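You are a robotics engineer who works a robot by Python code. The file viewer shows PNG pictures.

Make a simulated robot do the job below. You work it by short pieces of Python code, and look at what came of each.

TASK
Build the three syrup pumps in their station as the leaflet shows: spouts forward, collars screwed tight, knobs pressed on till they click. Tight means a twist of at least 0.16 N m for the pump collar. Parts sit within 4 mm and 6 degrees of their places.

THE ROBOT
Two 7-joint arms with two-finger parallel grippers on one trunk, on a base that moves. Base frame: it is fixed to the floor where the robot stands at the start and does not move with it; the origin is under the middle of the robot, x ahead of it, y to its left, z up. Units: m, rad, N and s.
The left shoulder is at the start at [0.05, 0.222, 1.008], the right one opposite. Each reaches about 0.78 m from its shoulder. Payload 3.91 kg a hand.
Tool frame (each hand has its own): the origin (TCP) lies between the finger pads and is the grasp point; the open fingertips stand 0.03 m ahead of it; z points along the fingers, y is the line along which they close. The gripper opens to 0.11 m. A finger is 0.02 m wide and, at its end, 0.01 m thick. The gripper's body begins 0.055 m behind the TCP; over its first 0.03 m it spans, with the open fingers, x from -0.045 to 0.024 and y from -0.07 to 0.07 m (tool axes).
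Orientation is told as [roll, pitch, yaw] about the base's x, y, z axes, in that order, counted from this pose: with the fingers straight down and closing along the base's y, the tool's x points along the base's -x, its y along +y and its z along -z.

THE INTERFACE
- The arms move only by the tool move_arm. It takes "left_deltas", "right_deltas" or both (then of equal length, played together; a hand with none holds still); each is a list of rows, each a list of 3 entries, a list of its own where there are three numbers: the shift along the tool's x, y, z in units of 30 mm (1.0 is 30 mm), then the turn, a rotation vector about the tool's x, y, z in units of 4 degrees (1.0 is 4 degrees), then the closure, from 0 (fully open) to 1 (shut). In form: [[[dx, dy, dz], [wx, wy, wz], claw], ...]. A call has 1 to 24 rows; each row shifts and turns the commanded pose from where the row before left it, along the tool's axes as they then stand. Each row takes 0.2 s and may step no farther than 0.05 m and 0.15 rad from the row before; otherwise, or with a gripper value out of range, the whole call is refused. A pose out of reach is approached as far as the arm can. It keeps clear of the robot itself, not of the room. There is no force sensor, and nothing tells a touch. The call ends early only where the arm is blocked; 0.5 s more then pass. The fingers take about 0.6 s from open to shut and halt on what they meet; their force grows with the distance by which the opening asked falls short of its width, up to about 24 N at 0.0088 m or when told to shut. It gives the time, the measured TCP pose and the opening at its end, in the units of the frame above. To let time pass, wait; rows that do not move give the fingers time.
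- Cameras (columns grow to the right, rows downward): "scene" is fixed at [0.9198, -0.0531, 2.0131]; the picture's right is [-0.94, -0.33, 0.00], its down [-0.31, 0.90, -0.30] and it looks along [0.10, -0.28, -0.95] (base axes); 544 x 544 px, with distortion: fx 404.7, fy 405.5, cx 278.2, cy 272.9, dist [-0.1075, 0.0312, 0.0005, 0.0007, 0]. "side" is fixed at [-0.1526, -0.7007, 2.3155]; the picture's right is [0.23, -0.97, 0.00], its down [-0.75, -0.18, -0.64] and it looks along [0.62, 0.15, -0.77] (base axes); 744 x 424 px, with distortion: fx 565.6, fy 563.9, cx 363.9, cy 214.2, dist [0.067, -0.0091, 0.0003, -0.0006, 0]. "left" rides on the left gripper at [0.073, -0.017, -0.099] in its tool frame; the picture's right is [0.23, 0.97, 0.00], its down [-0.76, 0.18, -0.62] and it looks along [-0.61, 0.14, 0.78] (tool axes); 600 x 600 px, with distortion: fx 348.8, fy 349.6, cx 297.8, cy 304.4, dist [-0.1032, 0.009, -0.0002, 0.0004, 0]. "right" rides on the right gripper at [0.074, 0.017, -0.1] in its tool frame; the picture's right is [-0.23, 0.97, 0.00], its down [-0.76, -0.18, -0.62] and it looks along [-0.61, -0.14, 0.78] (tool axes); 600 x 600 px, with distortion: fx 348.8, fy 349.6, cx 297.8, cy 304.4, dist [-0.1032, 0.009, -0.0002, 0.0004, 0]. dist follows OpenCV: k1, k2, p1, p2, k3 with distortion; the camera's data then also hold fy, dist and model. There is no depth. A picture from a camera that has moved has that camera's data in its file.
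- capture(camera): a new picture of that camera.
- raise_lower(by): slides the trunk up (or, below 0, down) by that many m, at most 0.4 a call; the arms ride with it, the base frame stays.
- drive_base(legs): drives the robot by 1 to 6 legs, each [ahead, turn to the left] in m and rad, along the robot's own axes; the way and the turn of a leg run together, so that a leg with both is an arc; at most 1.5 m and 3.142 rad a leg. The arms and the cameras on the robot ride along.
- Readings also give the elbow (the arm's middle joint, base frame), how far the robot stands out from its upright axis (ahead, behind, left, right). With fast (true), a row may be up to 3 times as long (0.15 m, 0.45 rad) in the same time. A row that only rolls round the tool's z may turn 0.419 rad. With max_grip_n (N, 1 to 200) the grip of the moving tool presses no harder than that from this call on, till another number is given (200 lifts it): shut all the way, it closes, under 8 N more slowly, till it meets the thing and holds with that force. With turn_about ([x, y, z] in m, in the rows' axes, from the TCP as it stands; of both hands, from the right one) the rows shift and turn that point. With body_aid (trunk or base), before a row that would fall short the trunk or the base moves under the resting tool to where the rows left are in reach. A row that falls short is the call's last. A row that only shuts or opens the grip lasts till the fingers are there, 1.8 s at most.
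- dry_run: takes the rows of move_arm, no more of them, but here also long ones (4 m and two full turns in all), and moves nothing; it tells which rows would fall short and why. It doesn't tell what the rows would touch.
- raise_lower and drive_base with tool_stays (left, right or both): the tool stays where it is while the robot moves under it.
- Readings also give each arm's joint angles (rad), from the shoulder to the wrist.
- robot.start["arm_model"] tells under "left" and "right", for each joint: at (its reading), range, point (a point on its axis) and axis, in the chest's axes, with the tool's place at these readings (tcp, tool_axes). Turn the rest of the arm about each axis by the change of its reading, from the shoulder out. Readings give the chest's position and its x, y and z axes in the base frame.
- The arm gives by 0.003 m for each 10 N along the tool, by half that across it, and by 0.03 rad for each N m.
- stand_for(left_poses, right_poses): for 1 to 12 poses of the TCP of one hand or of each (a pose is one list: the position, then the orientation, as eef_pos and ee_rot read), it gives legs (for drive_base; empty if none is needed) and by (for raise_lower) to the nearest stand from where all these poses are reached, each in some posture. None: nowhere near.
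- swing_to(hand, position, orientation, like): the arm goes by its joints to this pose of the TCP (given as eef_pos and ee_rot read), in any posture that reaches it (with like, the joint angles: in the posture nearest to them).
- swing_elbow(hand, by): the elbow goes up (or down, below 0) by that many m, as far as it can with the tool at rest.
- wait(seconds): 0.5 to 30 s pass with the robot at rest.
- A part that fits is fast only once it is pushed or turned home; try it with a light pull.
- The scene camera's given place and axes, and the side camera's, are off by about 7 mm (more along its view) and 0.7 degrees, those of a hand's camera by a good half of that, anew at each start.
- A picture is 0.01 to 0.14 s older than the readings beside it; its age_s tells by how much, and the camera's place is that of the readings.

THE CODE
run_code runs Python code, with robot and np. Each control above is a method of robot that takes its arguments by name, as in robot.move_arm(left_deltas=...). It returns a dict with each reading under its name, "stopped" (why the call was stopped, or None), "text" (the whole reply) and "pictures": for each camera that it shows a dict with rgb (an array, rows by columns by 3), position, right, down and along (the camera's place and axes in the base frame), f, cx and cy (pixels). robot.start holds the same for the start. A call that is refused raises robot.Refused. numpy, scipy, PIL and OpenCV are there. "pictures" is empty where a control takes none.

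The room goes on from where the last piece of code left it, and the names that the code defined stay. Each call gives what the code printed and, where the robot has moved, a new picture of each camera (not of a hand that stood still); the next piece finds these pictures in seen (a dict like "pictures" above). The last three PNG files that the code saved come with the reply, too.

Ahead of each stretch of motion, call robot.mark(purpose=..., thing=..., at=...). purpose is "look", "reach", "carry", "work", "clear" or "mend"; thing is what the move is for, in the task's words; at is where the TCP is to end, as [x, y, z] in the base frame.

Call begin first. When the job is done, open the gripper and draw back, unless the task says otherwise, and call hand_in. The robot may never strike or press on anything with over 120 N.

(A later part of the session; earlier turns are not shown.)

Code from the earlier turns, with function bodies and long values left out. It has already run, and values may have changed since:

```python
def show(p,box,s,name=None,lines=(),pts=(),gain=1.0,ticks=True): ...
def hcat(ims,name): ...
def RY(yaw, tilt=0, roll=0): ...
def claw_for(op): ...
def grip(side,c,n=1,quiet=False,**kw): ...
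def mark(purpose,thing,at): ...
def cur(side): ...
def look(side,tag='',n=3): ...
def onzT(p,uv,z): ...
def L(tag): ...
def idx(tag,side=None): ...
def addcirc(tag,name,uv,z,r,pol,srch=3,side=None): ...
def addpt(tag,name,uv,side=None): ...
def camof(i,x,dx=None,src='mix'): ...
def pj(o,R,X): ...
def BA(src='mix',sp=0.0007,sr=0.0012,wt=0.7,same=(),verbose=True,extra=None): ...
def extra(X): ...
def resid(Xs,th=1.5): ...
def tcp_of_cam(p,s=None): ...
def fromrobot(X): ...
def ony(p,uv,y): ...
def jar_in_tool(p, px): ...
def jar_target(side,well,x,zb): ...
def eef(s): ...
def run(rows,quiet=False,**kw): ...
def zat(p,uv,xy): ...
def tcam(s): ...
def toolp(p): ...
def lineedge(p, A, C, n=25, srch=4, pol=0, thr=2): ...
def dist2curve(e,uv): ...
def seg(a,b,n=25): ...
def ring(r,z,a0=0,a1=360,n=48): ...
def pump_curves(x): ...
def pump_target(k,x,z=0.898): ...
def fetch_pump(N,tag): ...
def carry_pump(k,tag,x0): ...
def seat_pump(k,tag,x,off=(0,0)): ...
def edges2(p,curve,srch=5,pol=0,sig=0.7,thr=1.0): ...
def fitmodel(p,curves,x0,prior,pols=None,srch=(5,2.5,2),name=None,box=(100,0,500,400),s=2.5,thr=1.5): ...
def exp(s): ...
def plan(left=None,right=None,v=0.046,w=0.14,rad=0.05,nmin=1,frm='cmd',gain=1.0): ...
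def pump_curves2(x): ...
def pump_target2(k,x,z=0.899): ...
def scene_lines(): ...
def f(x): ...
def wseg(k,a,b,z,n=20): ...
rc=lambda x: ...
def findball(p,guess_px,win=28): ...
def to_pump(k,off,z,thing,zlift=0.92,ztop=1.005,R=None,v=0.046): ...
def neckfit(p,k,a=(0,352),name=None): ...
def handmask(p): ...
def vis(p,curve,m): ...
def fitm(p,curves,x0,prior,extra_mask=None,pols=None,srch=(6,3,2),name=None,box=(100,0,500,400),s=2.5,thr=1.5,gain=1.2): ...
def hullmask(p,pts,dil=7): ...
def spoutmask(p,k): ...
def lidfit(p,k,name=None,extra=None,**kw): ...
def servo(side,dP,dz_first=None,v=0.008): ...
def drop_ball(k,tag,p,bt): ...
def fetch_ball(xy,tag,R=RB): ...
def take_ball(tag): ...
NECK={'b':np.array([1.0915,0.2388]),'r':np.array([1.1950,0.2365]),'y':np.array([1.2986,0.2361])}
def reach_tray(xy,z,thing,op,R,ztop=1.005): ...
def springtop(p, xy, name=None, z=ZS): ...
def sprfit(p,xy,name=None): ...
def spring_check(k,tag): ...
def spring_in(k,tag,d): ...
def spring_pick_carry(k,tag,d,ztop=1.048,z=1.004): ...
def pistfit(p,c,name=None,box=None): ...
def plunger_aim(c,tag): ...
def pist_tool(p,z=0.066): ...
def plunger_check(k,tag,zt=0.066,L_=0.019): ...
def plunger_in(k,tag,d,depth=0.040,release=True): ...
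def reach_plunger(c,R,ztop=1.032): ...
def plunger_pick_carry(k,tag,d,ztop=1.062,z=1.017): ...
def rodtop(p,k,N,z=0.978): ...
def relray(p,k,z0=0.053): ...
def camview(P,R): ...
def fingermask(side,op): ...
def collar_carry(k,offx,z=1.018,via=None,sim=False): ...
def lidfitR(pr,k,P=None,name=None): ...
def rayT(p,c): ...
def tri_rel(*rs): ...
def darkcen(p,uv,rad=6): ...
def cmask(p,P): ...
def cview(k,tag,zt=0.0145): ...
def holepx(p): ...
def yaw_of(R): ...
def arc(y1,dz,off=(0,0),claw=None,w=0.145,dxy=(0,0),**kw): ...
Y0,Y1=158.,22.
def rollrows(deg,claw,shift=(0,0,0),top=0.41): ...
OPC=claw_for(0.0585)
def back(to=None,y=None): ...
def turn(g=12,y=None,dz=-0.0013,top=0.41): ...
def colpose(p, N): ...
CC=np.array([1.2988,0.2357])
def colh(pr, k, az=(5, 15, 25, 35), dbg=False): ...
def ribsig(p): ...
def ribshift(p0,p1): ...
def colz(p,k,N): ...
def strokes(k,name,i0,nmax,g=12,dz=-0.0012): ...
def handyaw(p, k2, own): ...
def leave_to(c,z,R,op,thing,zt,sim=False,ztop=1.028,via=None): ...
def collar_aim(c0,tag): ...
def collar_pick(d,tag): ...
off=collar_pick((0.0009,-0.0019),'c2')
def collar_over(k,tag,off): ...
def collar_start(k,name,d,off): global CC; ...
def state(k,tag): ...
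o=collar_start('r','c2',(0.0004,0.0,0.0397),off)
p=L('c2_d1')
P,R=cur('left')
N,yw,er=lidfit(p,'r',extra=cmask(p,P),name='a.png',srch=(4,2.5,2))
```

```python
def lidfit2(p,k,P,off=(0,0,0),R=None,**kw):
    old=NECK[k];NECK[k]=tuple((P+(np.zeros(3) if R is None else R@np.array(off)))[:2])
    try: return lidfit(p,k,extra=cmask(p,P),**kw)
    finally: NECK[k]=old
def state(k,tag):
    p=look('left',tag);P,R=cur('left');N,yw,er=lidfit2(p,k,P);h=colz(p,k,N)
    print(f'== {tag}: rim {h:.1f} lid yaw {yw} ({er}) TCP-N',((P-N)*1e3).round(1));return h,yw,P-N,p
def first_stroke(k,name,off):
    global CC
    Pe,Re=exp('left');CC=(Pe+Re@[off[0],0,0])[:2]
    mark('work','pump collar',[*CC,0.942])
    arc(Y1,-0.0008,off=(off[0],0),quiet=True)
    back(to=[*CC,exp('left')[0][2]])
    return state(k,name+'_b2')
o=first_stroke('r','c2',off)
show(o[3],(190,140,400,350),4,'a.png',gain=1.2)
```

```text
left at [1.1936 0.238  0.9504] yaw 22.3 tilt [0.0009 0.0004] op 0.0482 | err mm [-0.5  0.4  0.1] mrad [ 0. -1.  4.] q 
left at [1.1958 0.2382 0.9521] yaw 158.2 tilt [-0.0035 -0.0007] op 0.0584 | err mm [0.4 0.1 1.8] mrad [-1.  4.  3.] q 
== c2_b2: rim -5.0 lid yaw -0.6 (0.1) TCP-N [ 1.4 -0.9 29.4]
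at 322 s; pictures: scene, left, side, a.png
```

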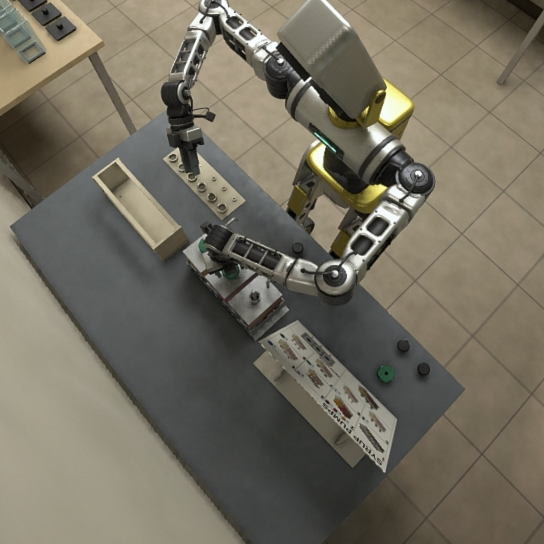

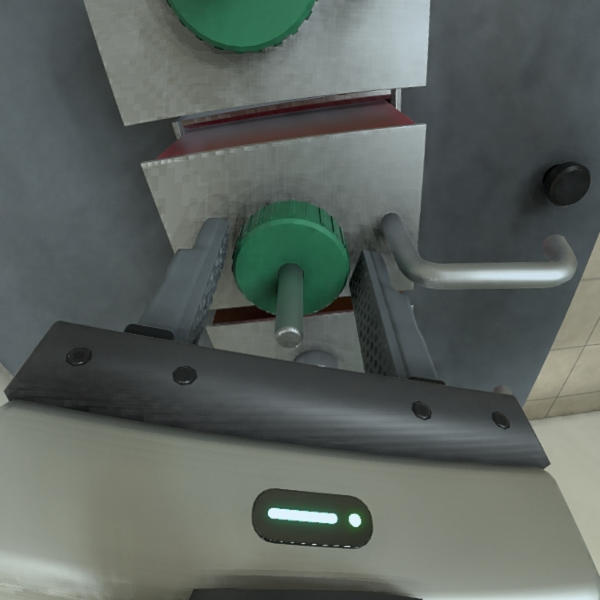

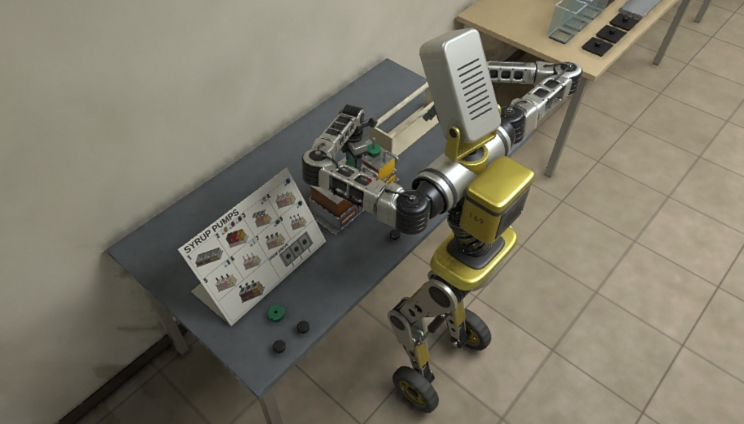

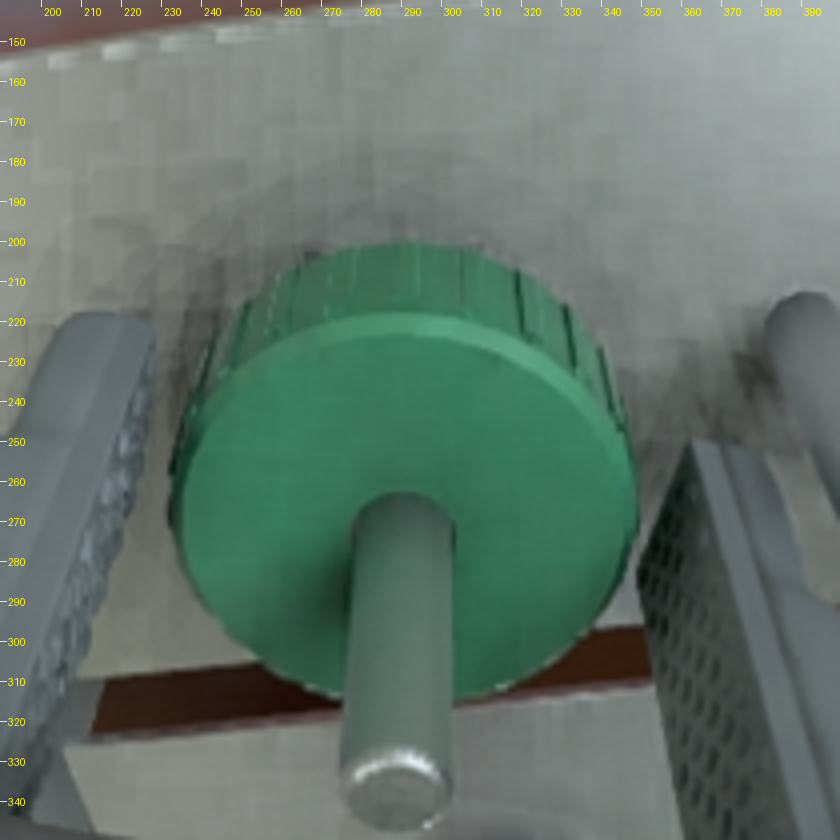

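```python
def cycle(dxy=(0,0),dz=-0.00115,g=12,y0=None):
    # shut, turn clockwise, open, wind back: one flowing call
    P,R=exp('left');a=yaw_of(R)-Y1;y0=Y0 if y0 is None else y0
    rows=[[[0,0,0],[0,0,0],1.0]]+rollrows(a,1.0,(dxy[0],dxy[1],dz))+[[[0,0,0],[0,0,0],1.0],[[0,0,0],[0,0,0],OPC]]+rollrows(Y1-y0,OPC)
    return run({'left_deltas':rows},quiet=2,max_grip_n=g)
def rundown(k,name,i0,o,nmax=6):
    for i in range(i0,i0+nmax):
        h,yw,e,p=o
        if h<-11.9 or abs(yw)>1.2 or np.hypot(*e[:2])>0.003: break
        last=h-1.14<-12.1
        r=cycle(dxy=-0.45*e[:2],y0=(Y1+75 if last else None))
        if r['stopped']: print(r['stopped']);break
        o=state(k,f'{name}_b{i+1}')
        if last or o[0]>h-0.4: break
    return o
o=rundown('r','c2',2,o,nmax=5)
show(o[3],(190,140,400,370),4,'a.png',gain=1.2)
```

```text
== c2_b3: rim -6.4 lid yaw -0.01 (0.1) TCP-N [-0.9 -0.6 27. ]
== c2_b4: rim -7.2 lid yaw -0.59 (0.09) TCP-N [-0.2  0.7 26.8]
== c2_b5: rim -8.3 lid yaw -1.13 (0.13) TCP-N [-1.5 -0.8 25.1]
== c2_b6: rim -9.5 lid yaw -0.42 (0.14) TCP-N [ 0.7  0.2 24.9]
== c2_b7: rim -10.7 lid yaw -0.78 (0.15) TCP-N [-0.6 -0.1 23.8]
at 344 s; pictures: scene, left, side, a.png
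```

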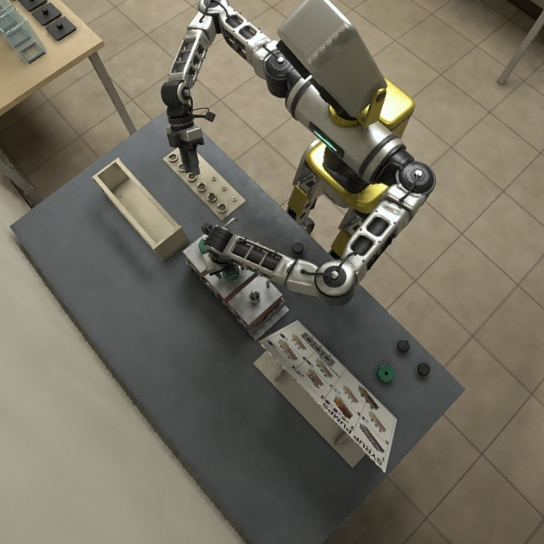

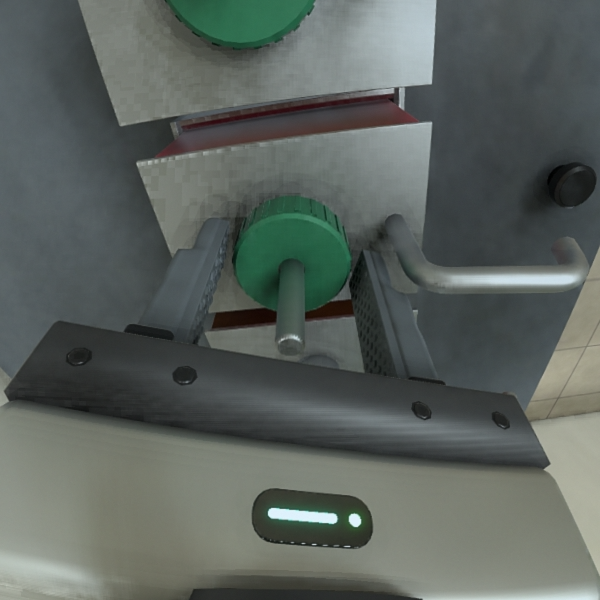

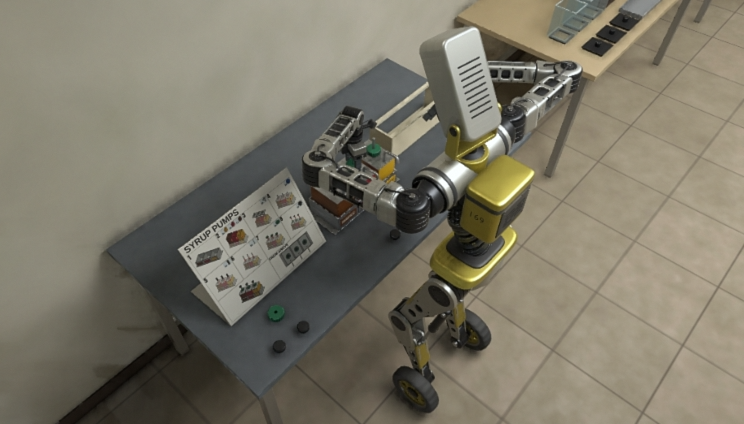

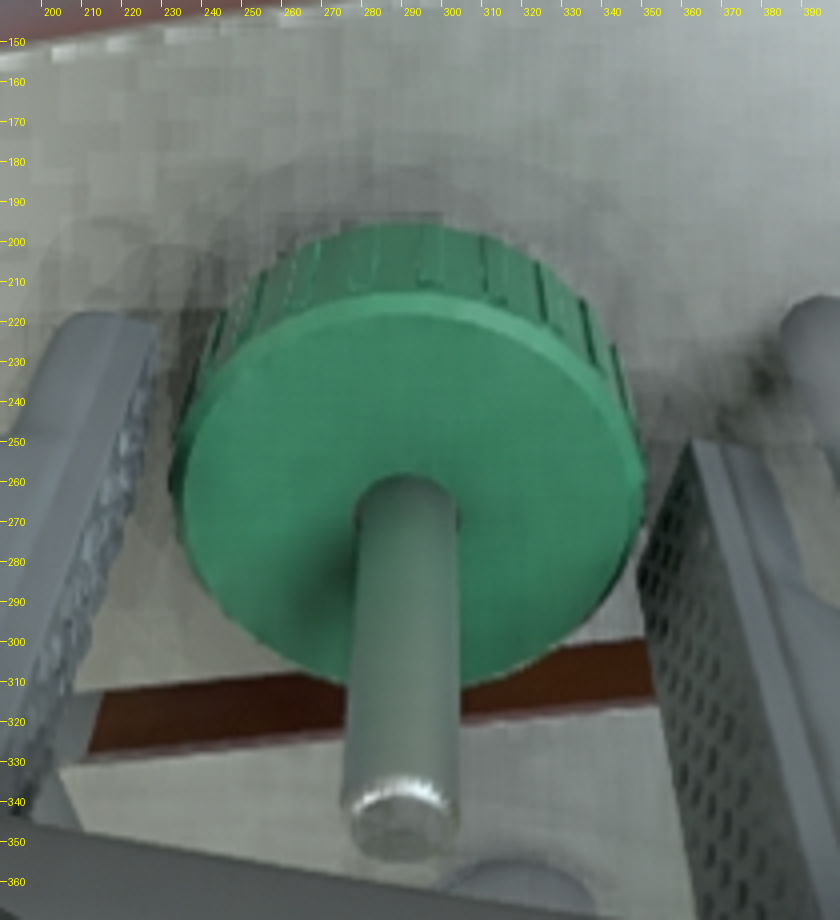

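```python
def tighten(k,name,o,first=50,step=22,g=22):
    h,yw,e,pb=o;P,R=exp('left');y=yaw_of(R);n=0
    rows=[[[0,0,0],[0,0,0],1.0]]+rollrows(first,1.0,(-0.45*e[0],-0.45*e[1],-0.0005),top=0.25)
    while True:
        r=run({'left_deltas':rows},quiet=True,max_grip_n=g);n+=1
        p=look('left',f'{name}_t{n}');P,R=cur('left');N,yw,er=lidfit2(p,k,P);rs=ribshift(pb,p)
        print(f'== tighten {n}: ribs {rs[0]} ({rs[1]}) lid yaw {yw} ({er}) rim {colz(p,k,N):.1f} TCP-N',((P-N)*1e3).round(1))
        y=yaw_of(exp('left')[1])
        if abs(rs[0])>2.4 or y-step<Y1-1 or r['stopped']: break
        rows=rollrows(step,1.0,(0,0,-0.0001),top=0.2);pb=p
    hcat([show(pb,(210,170,375,370),5,gain=1.2),show(p,(210,170,375,370),5,gain=1.2)],'a.png');return p
r=cycle(dxy=-0.45*o[2][:2],y0=140)
o=state('r','c2_b8')
p=tighten('r','c2',o,first=50)
```

```text
== c2_b8: rim -12.0 lid yaw -0.88 (0.11) TCP-N [ 0.5 -0.  21.7]
left at [1.1946 0.2379 0.945 ] yaw 90.0 tilt [0. 0.] op 0.0487 | err mm [-1.  -0.8  2.1] mrad [-0.  0.  1.] q 
== tighten 1: ribs -1.0 (0.72) lid yaw -1.12 (0.12) rim -12.3 TCP-N [-0.1 -0.  21.2]
left at [1.1954 0.2393 0.9434] yaw 68.1 tilt [ 0.0006 -0.0013] op 0.0487 | err mm [-0.2  0.5  0.6] mrad [-1. -1.  3.] q 
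== tighten 2: ribs 0.5 (0.75) lid yaw -1.14 (0.12) rim -12.4 TCP-N [-0.2 -0.1 21.2]
left at [1.1963 0.2391 0.9439] yaw 46.1 tilt [-0.0027 -0.0043] op 0.0487 | err mm [0.7 0.3 1.2] mrad [-4.  3.  2.] q 
== tighten 3: ribs 0.5 (0.85) lid yaw -0.68 (0.07) rim -12.2 TCP-N [-0.1 -0.  20.9]
left at [1.1956 0.2375 0.944 ] yaw 24.3 tilt [-0.0018 -0.0008] op 0.0487 | err mm [-0.1 -1.2  1.4] mrad [-1.  2.  5.] q 
== tighten 4: ribs -1.25 (0.84) lid yaw -1.42 (0.18) rim -12.4 TCP-N [-0.4 -0.  20.8]
at 353 s; pictures: scene, left, side, a.png
```

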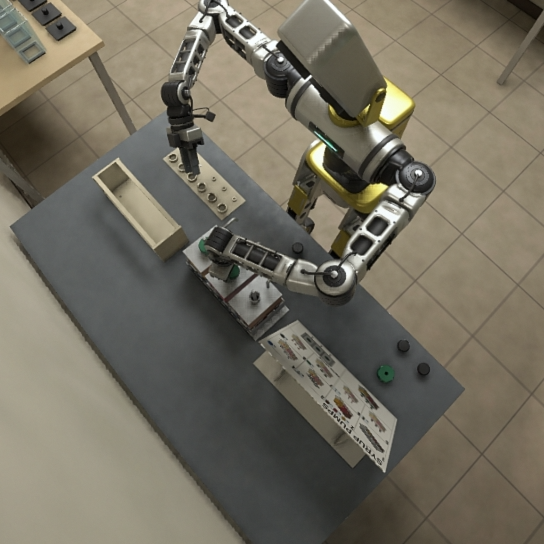

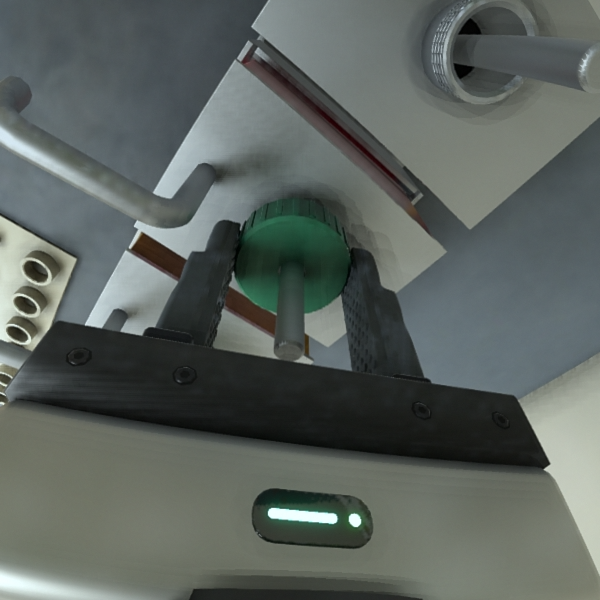

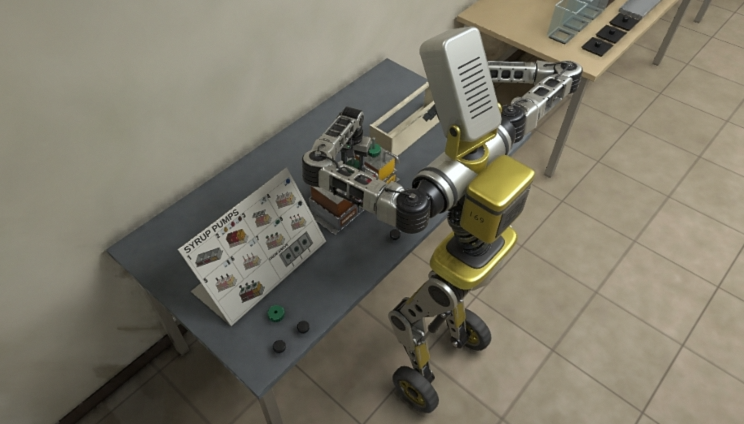

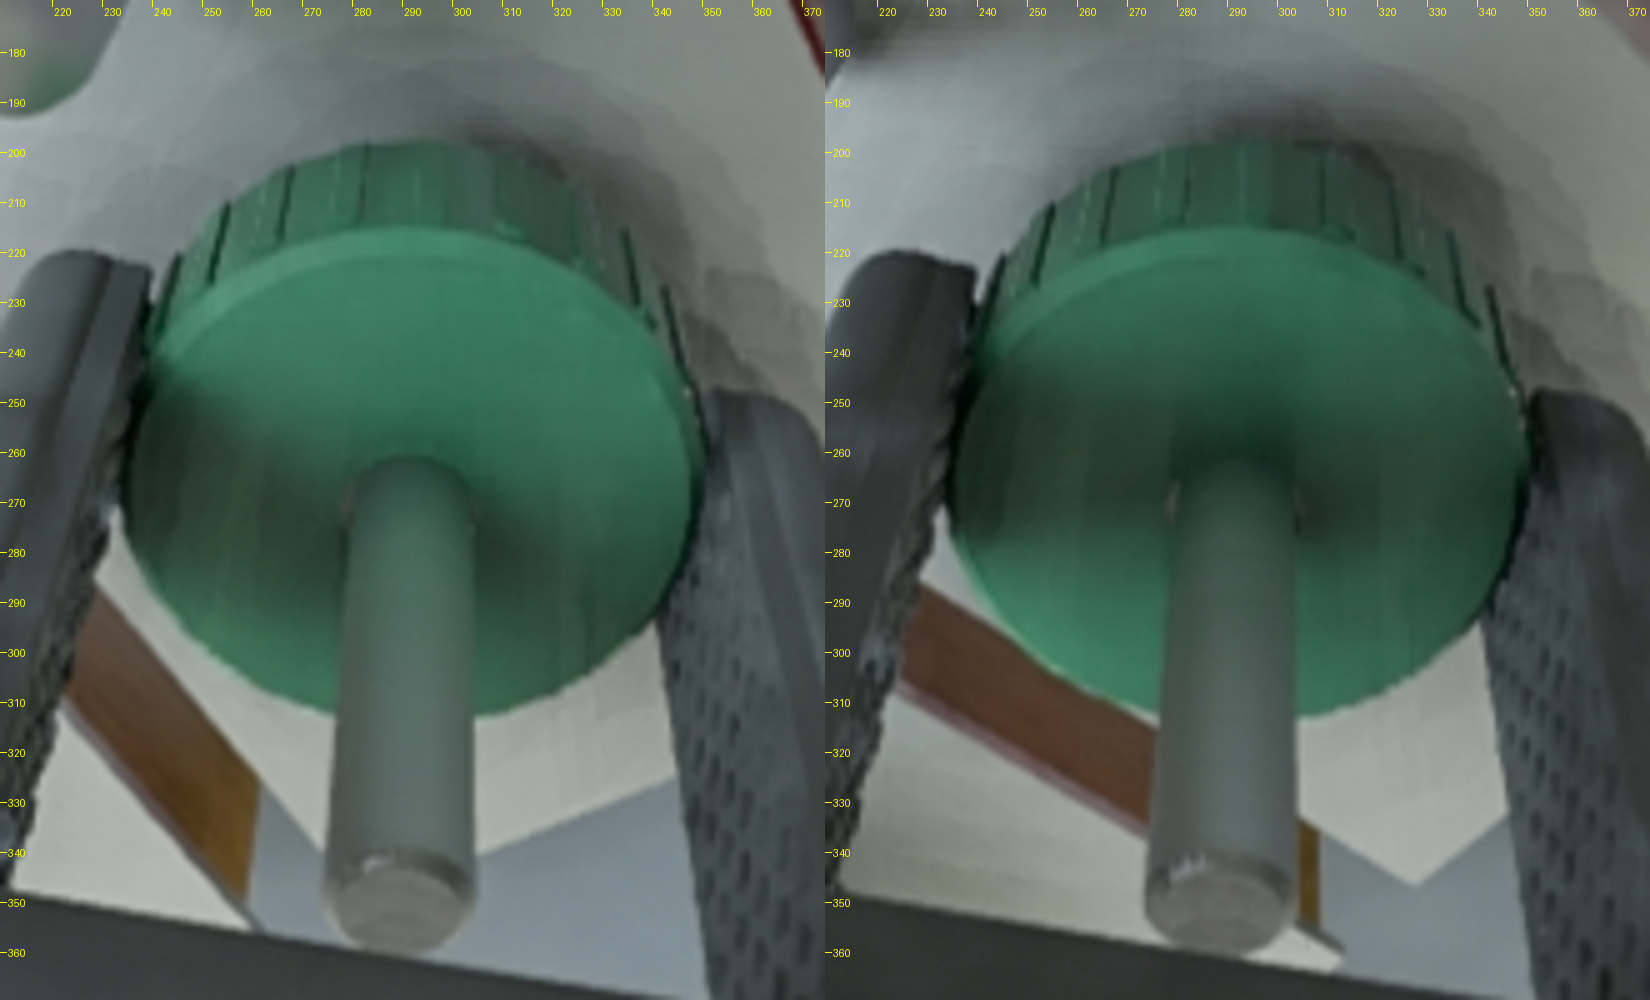

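```python
print('before: hand yaw',handyaw(p,'b','r'),'cmd',yaw_of(exp('left')[1]))
back(y=62);o=state('r','c2_b9')
def final_turn(k,k2,name,o,g=22):
    h,yw,e,pb=o;a=yaw_of(exp('left')[1])-Y1
    r=run({'left_deltas':[[[0,0,0],[0,0,0],1.0]]+rollrows(a,1.0,(-0.45*e[0],-0.45*e[1],-0.0003),top=0.16)},quiet=True,max_grip_n=g)
    p=look('left',name+'_fin');P,R=cur('left');N,yw,er=lidfit2(p,k,P);rs=ribshift(pb,p)
    print(f'== final: ribs {rs[0]} ({rs[1]}) lid yaw {yw} ({er}) rim {colz(p,k,N):.1f} TCP-N',((P-N)*1e3).round(1),r['left_joint angles'])
    if k2: print('hand yaw',handyaw(p,k2,k))
    hcat([show(pb,(210,170,375,370),5,gain=1.2),show(p,(210,170,375,370),5,gain=1.2)],'a.png');return p
p=final_turn('r','b','c2',o)
```

```text
before: hand yaw (np.float64(24.53309090809386), 0.04) cmd 24.000000000000004
left at [1.1949 0.239  0.9449] yaw 62.4 tilt [0.0014 0.0027] op 0.0585 | err mm [-0.8  0.2  2.3] mrad [ 3. -1.  7.] q 
== c2_b9: rim -12.5 lid yaw -1.32 (0.12) TCP-N [-0.6  1.3 21.8]
left at [1.1952 0.2386 0.9442] yaw 22.9 tilt [ 0.003 -0.002] op 0.0493 | err mm [-0.7  0.4  1.9] mrad [-2. -3. 16.] q 
== final: ribs 5.0 (0.78) lid yaw -1.5 (0.14) rim -10.4 TCP-N [-0.   0.1 21.5] [1.539, 0.222, -1.738, 1.44, 1.567, -1.393, 0.073]
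hand yaw (np.float64(23.02965083022682), 0.07)
at 357 s; pictures: scene, side, b.png, a.png
```

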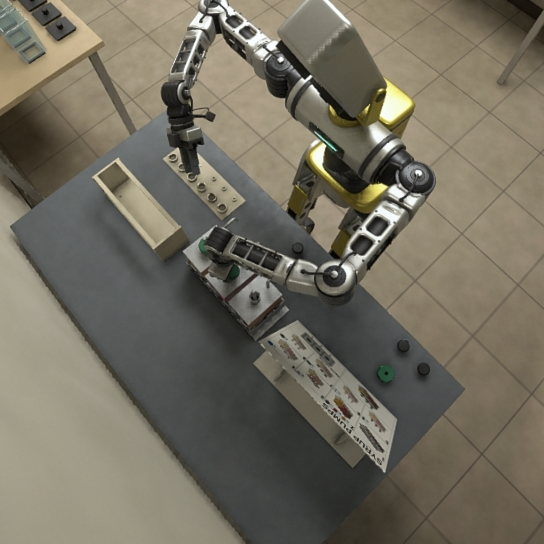

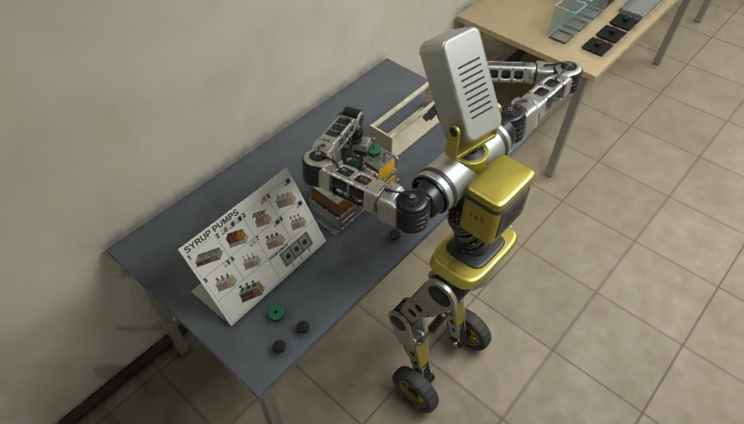

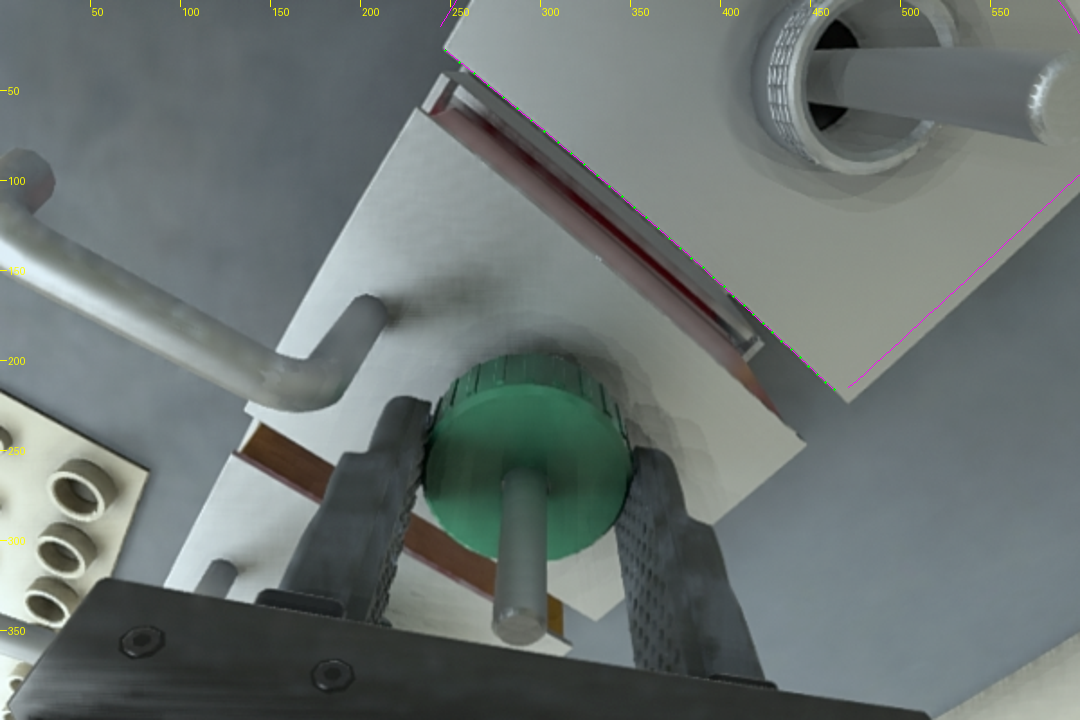

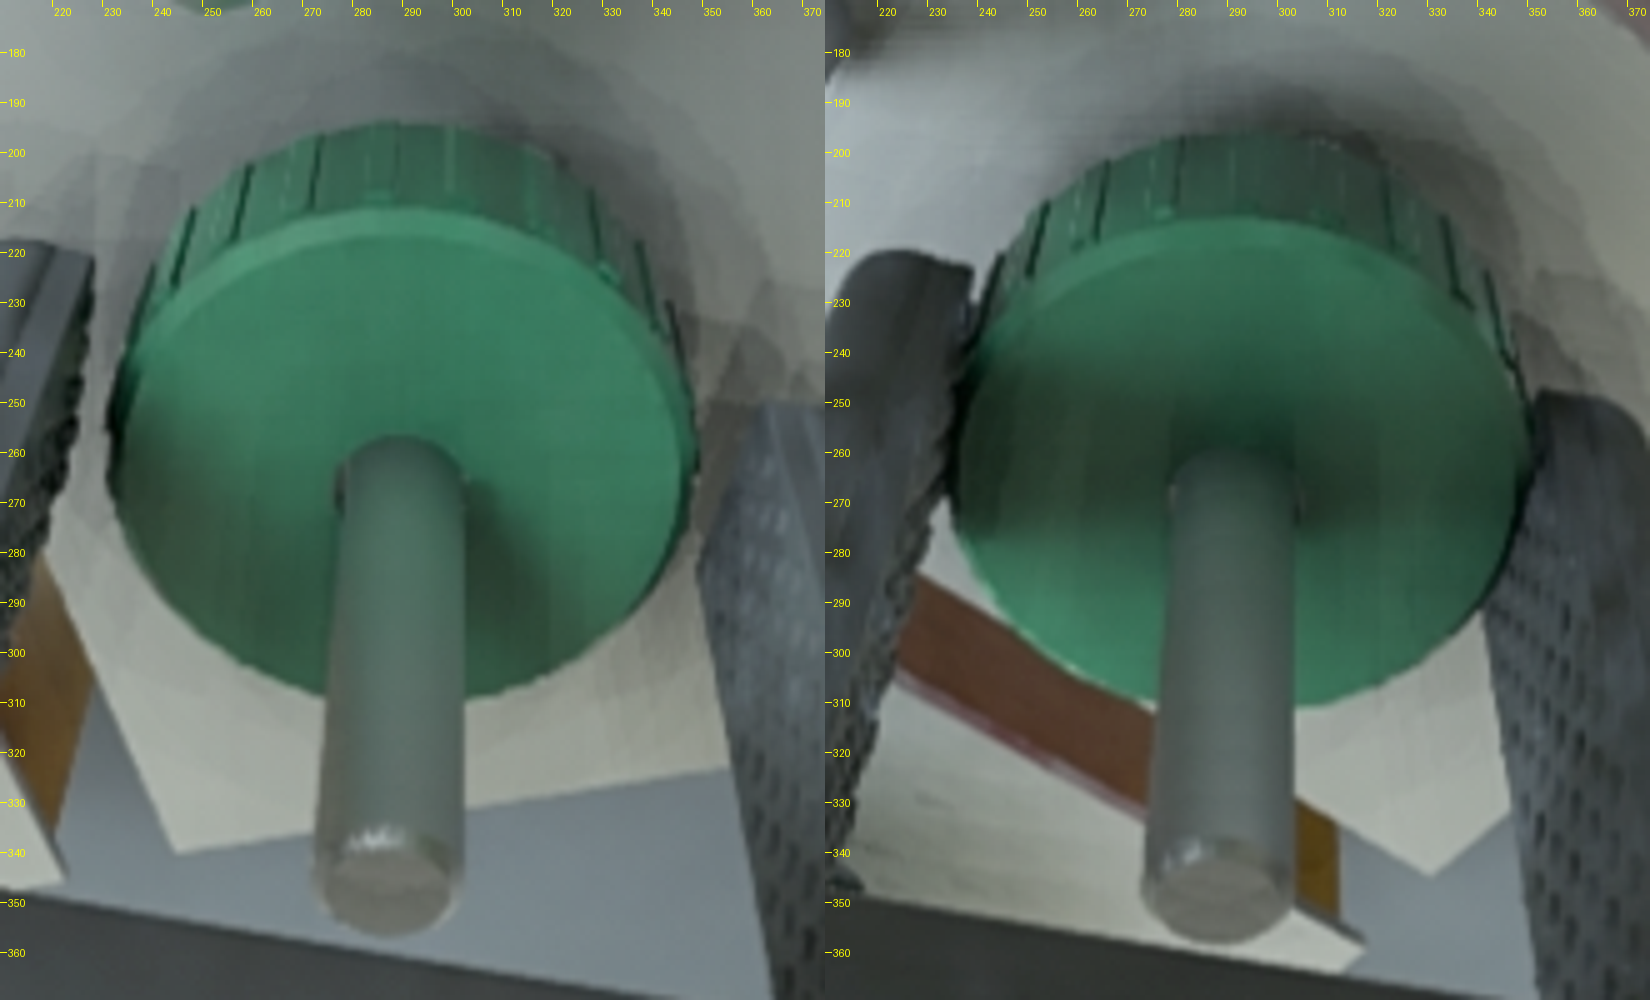

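```python
mark('clear','pump collar',[1.1955,0.238,1.02])
grip('left',claw_for(0.062),quiet=True)
p=look('left','c2_rel');print('hand yaw after release',handyaw(p,'b','r'))
p2=L('c2_pre');c3=np.array([0.6755,0.0945])
leave_to(c3,0.828,RY(85),0.075,'pump collar',0.793,via=[([1.03,0.14,1.028],RY(50)),([0.85,0.10,0.96],RY(85))])
d=collar_aim(c3,'c3')
```

```text
left at [1.1947 0.2389 0.944 ] yaw 22.1 tilt [ 0.0034 -0.003 ] op 0.062 | err mm [-1.2  0.7  1.7] mrad [-3. -3.  1.] q 
hand yaw after release (np.float64(22.2159460687812), 0.1)
left at [0.6765 0.0906 0.8278] yaw 85.1 tilt [ 0.0019 -0.0012] op 0.0751 | err mm [ 1.  -3.9 -0.2] mrad [-1. -2.  2.] q [1.299, 1.578, -1.908, 1.63, 1.534, -0.962, -0.002]
TCP [0.6771 0.0918 0.8296] hole [0.6761 0.0945 0.7793] 0.005539441211839718 0.03574623124711837 73 diff [ -1.    2.7 -50.3]
at 361 s; pictures: scene, left, side, b.png, a.png
```

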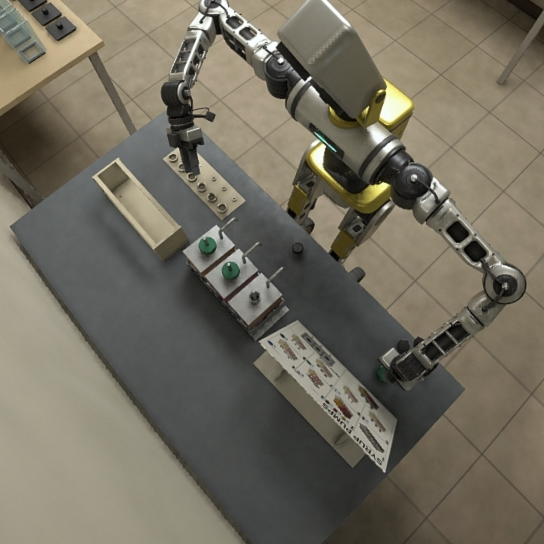

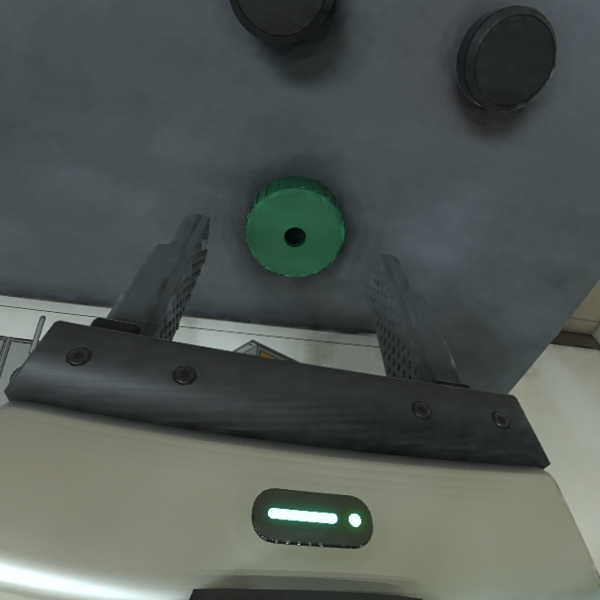

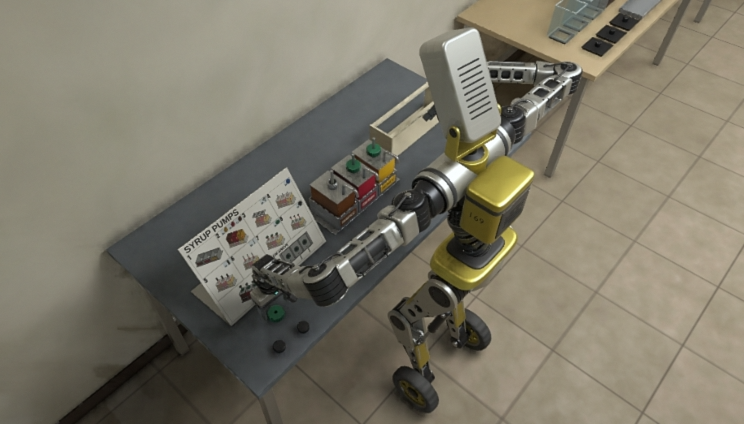

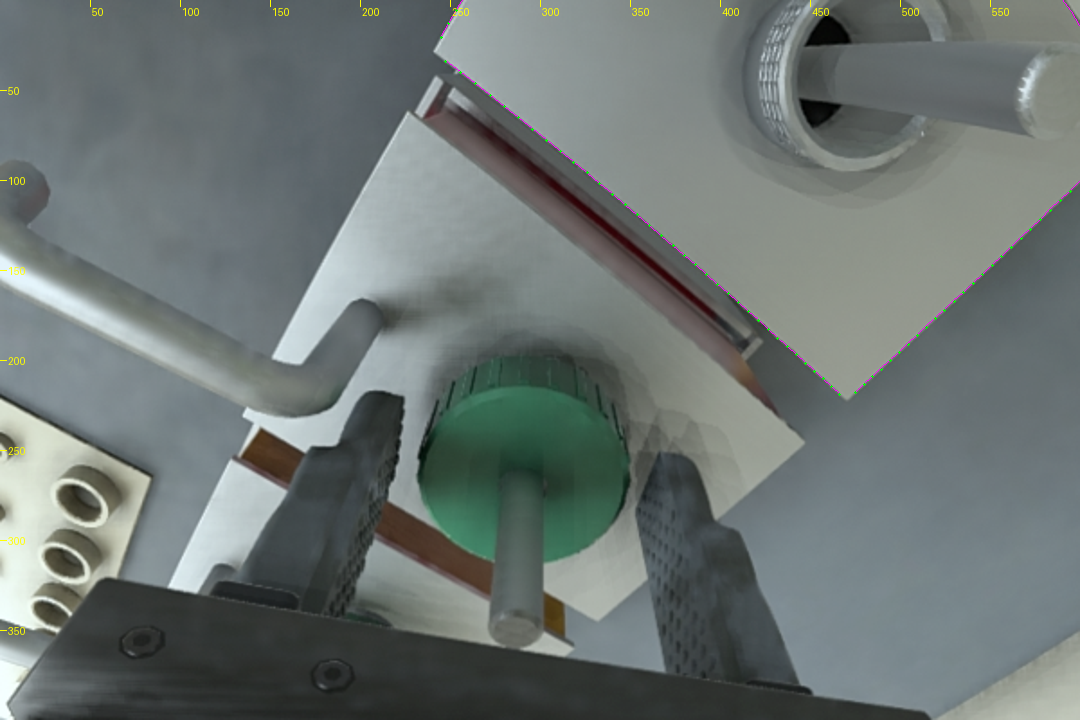

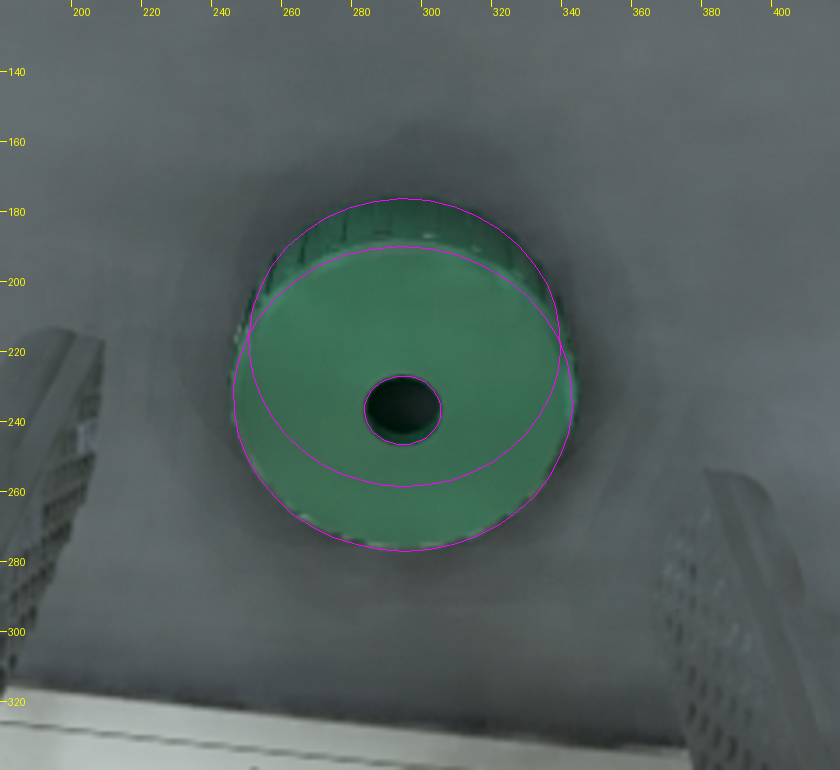

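```python
off=collar_pick((-0.0005,0.0006),'c3')
NECK['b']=(1.0925,0.2402)
collar_carry('b',off[0],via=[([0.85,0.10,0.96],RY(105)),([1.0,0.16,1.037],RY(135))])
dd=collar_over('b','c3',off)
```

```text
left at [0.6762 0.0925 0.7949] yaw 85.2 tilt [ 0.002  -0.0002] op 0.0751 | err mm [ 1.2 -2.6  2.1] mrad [-0. -2.  3.] q 
left at [0.6762 0.0925 0.7949] yaw 85.2 tilt [ 0.002  -0.0002] op 0.0493 | err mm [ 1.2 -2.6  2.1] mrad [-0. -2.  3.] q [1.225, 1.494, -1.946, 1.545, 1.562, -0.85, -0.005]
hole r 0.005587808112465808 0.04488264965348335 off tool [-0.5047 -0.089  14.7697] px [[291.427  271.9728]]
left at [1.0897 0.2386 1.0203] yaw 158.2 tilt [ 0.0028 -0.0011] op 0.0493 | err mm [-3.3 -1.4  2.3] mrad [-1. -3.  4.] q [1.616, 0.56, -1.585, 1.676, 1.613, -1.576, 2.327]
N [1.093  0.241  0.9225] -0.1 0.09 hole-N mm [-2.1 -0.9 83.1] 0.005690159601000507 0.03271462211322518
at 367 s; pictures: scene, left, side, b.png, a.png
```

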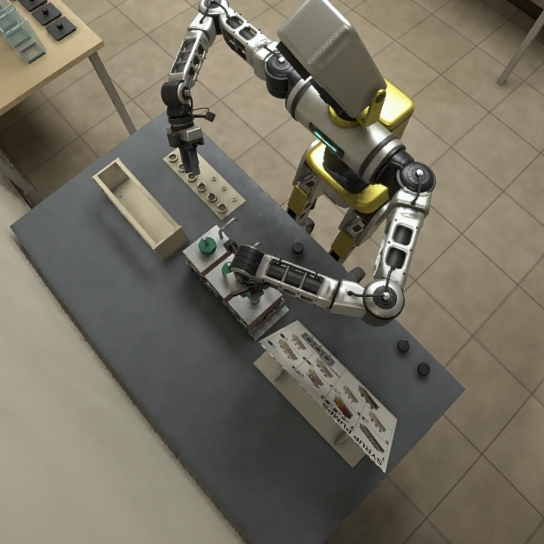

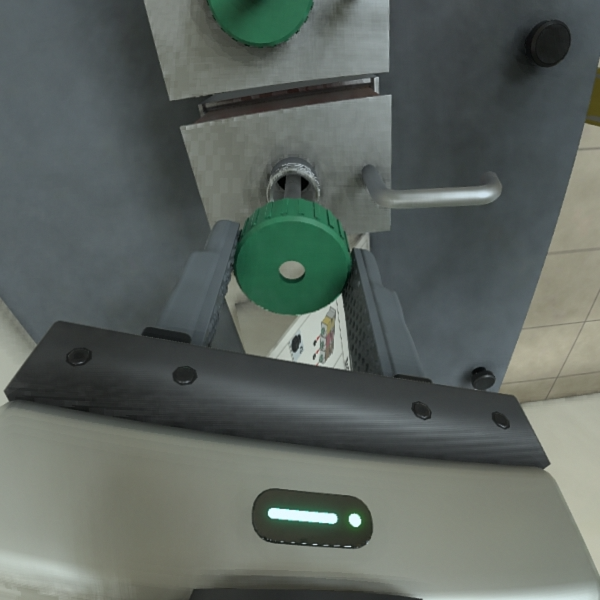

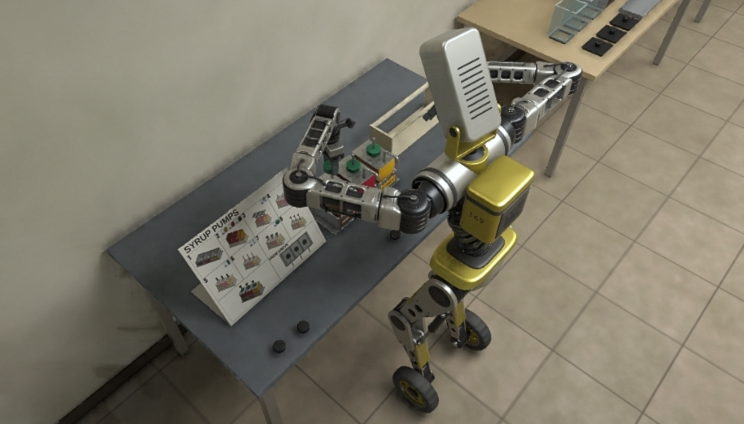

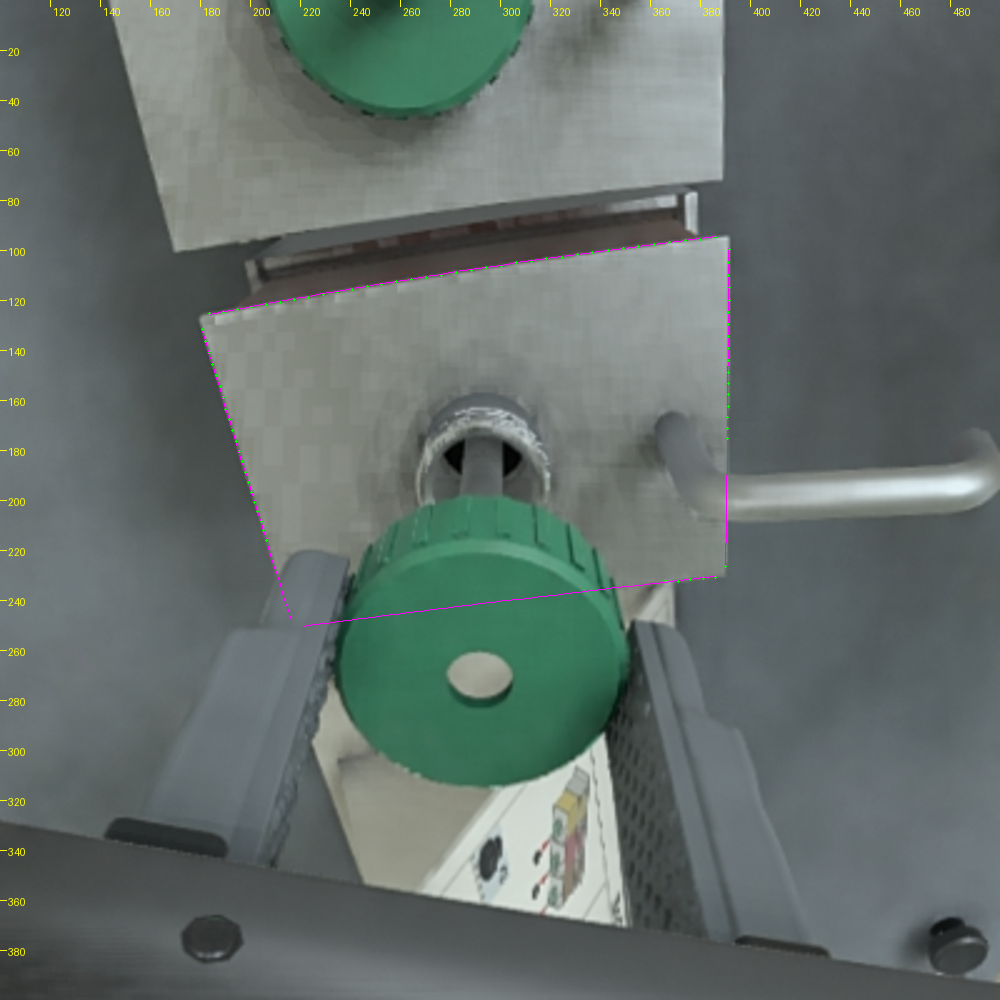

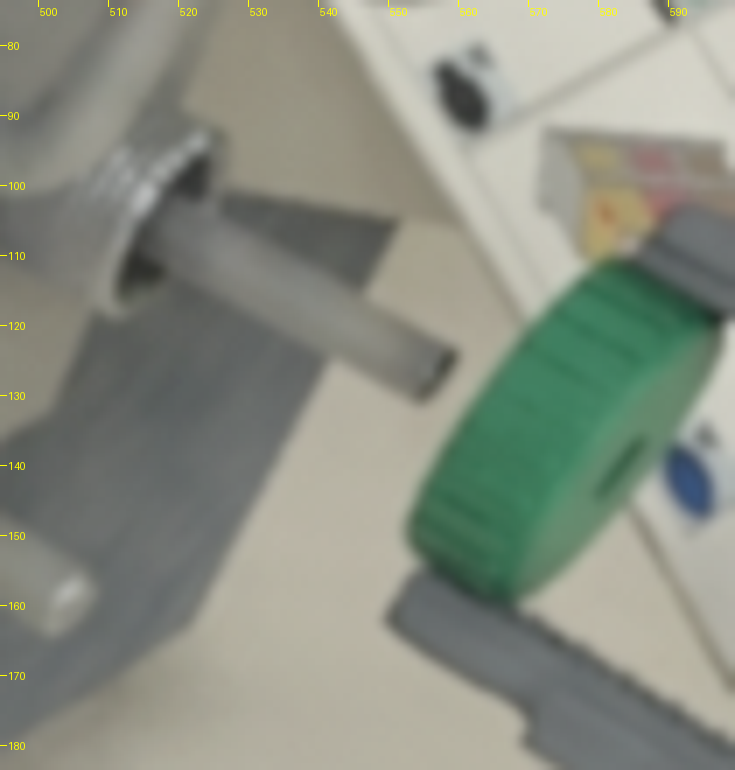

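```python
mark('carry','pump collar',[1.0935,0.240,0.951])
servo('left',[0.0016,0.0003,-0.020],dz_first=-0.008,v=0.011)
dd=collar_over('b','c3b',off);e=np.array([0.0005,-0.0001])-dd[:2];print(e*1e3)
if np.hypot(*e)<0.0016:
    servo('left',[0.8*e[0],0.8*e[1],0.040-dd[2]],dz_first=-0.003,v=0.010)
    p,pr,P,R,N=cview('b','c3_rod');N,_,_=lidfit2(p,'b',P,off,R);dd=P+R@off-N;print('hole-N',(dd*1e3).round(1))
```

```text
left at [1.093  0.2402 1.0011] yaw 158.2 tilt [ 0.0028 -0.0011] op 0.0493 | err mm [-1.6 -0.1  3.1] mrad [-1. -3.  4.] q 
N [1.0929 0.2389 0.9236] -0.1 0.08 hole-N mm [ 0.3  0.2 62.8] 0.005617713947638122 0.0555826036038173
[ 0.1837 -0.3043]
left at [1.0948 0.2393 0.9776] yaw 158.1 tilt [ 0.002 -0.003] op 0.0493 | err mm [ 0.1 -0.8  2.4] mrad [-3. -2.  2.] q 
TCP-N mm [ 1.8  0.3 54.7] N [1.0917 0.2404 0.9229] -0.09 0.07
hole-N [ 1.4  0.5 39.9]
at 369 s; pictures: scene, left, side, b.png, a.png
```

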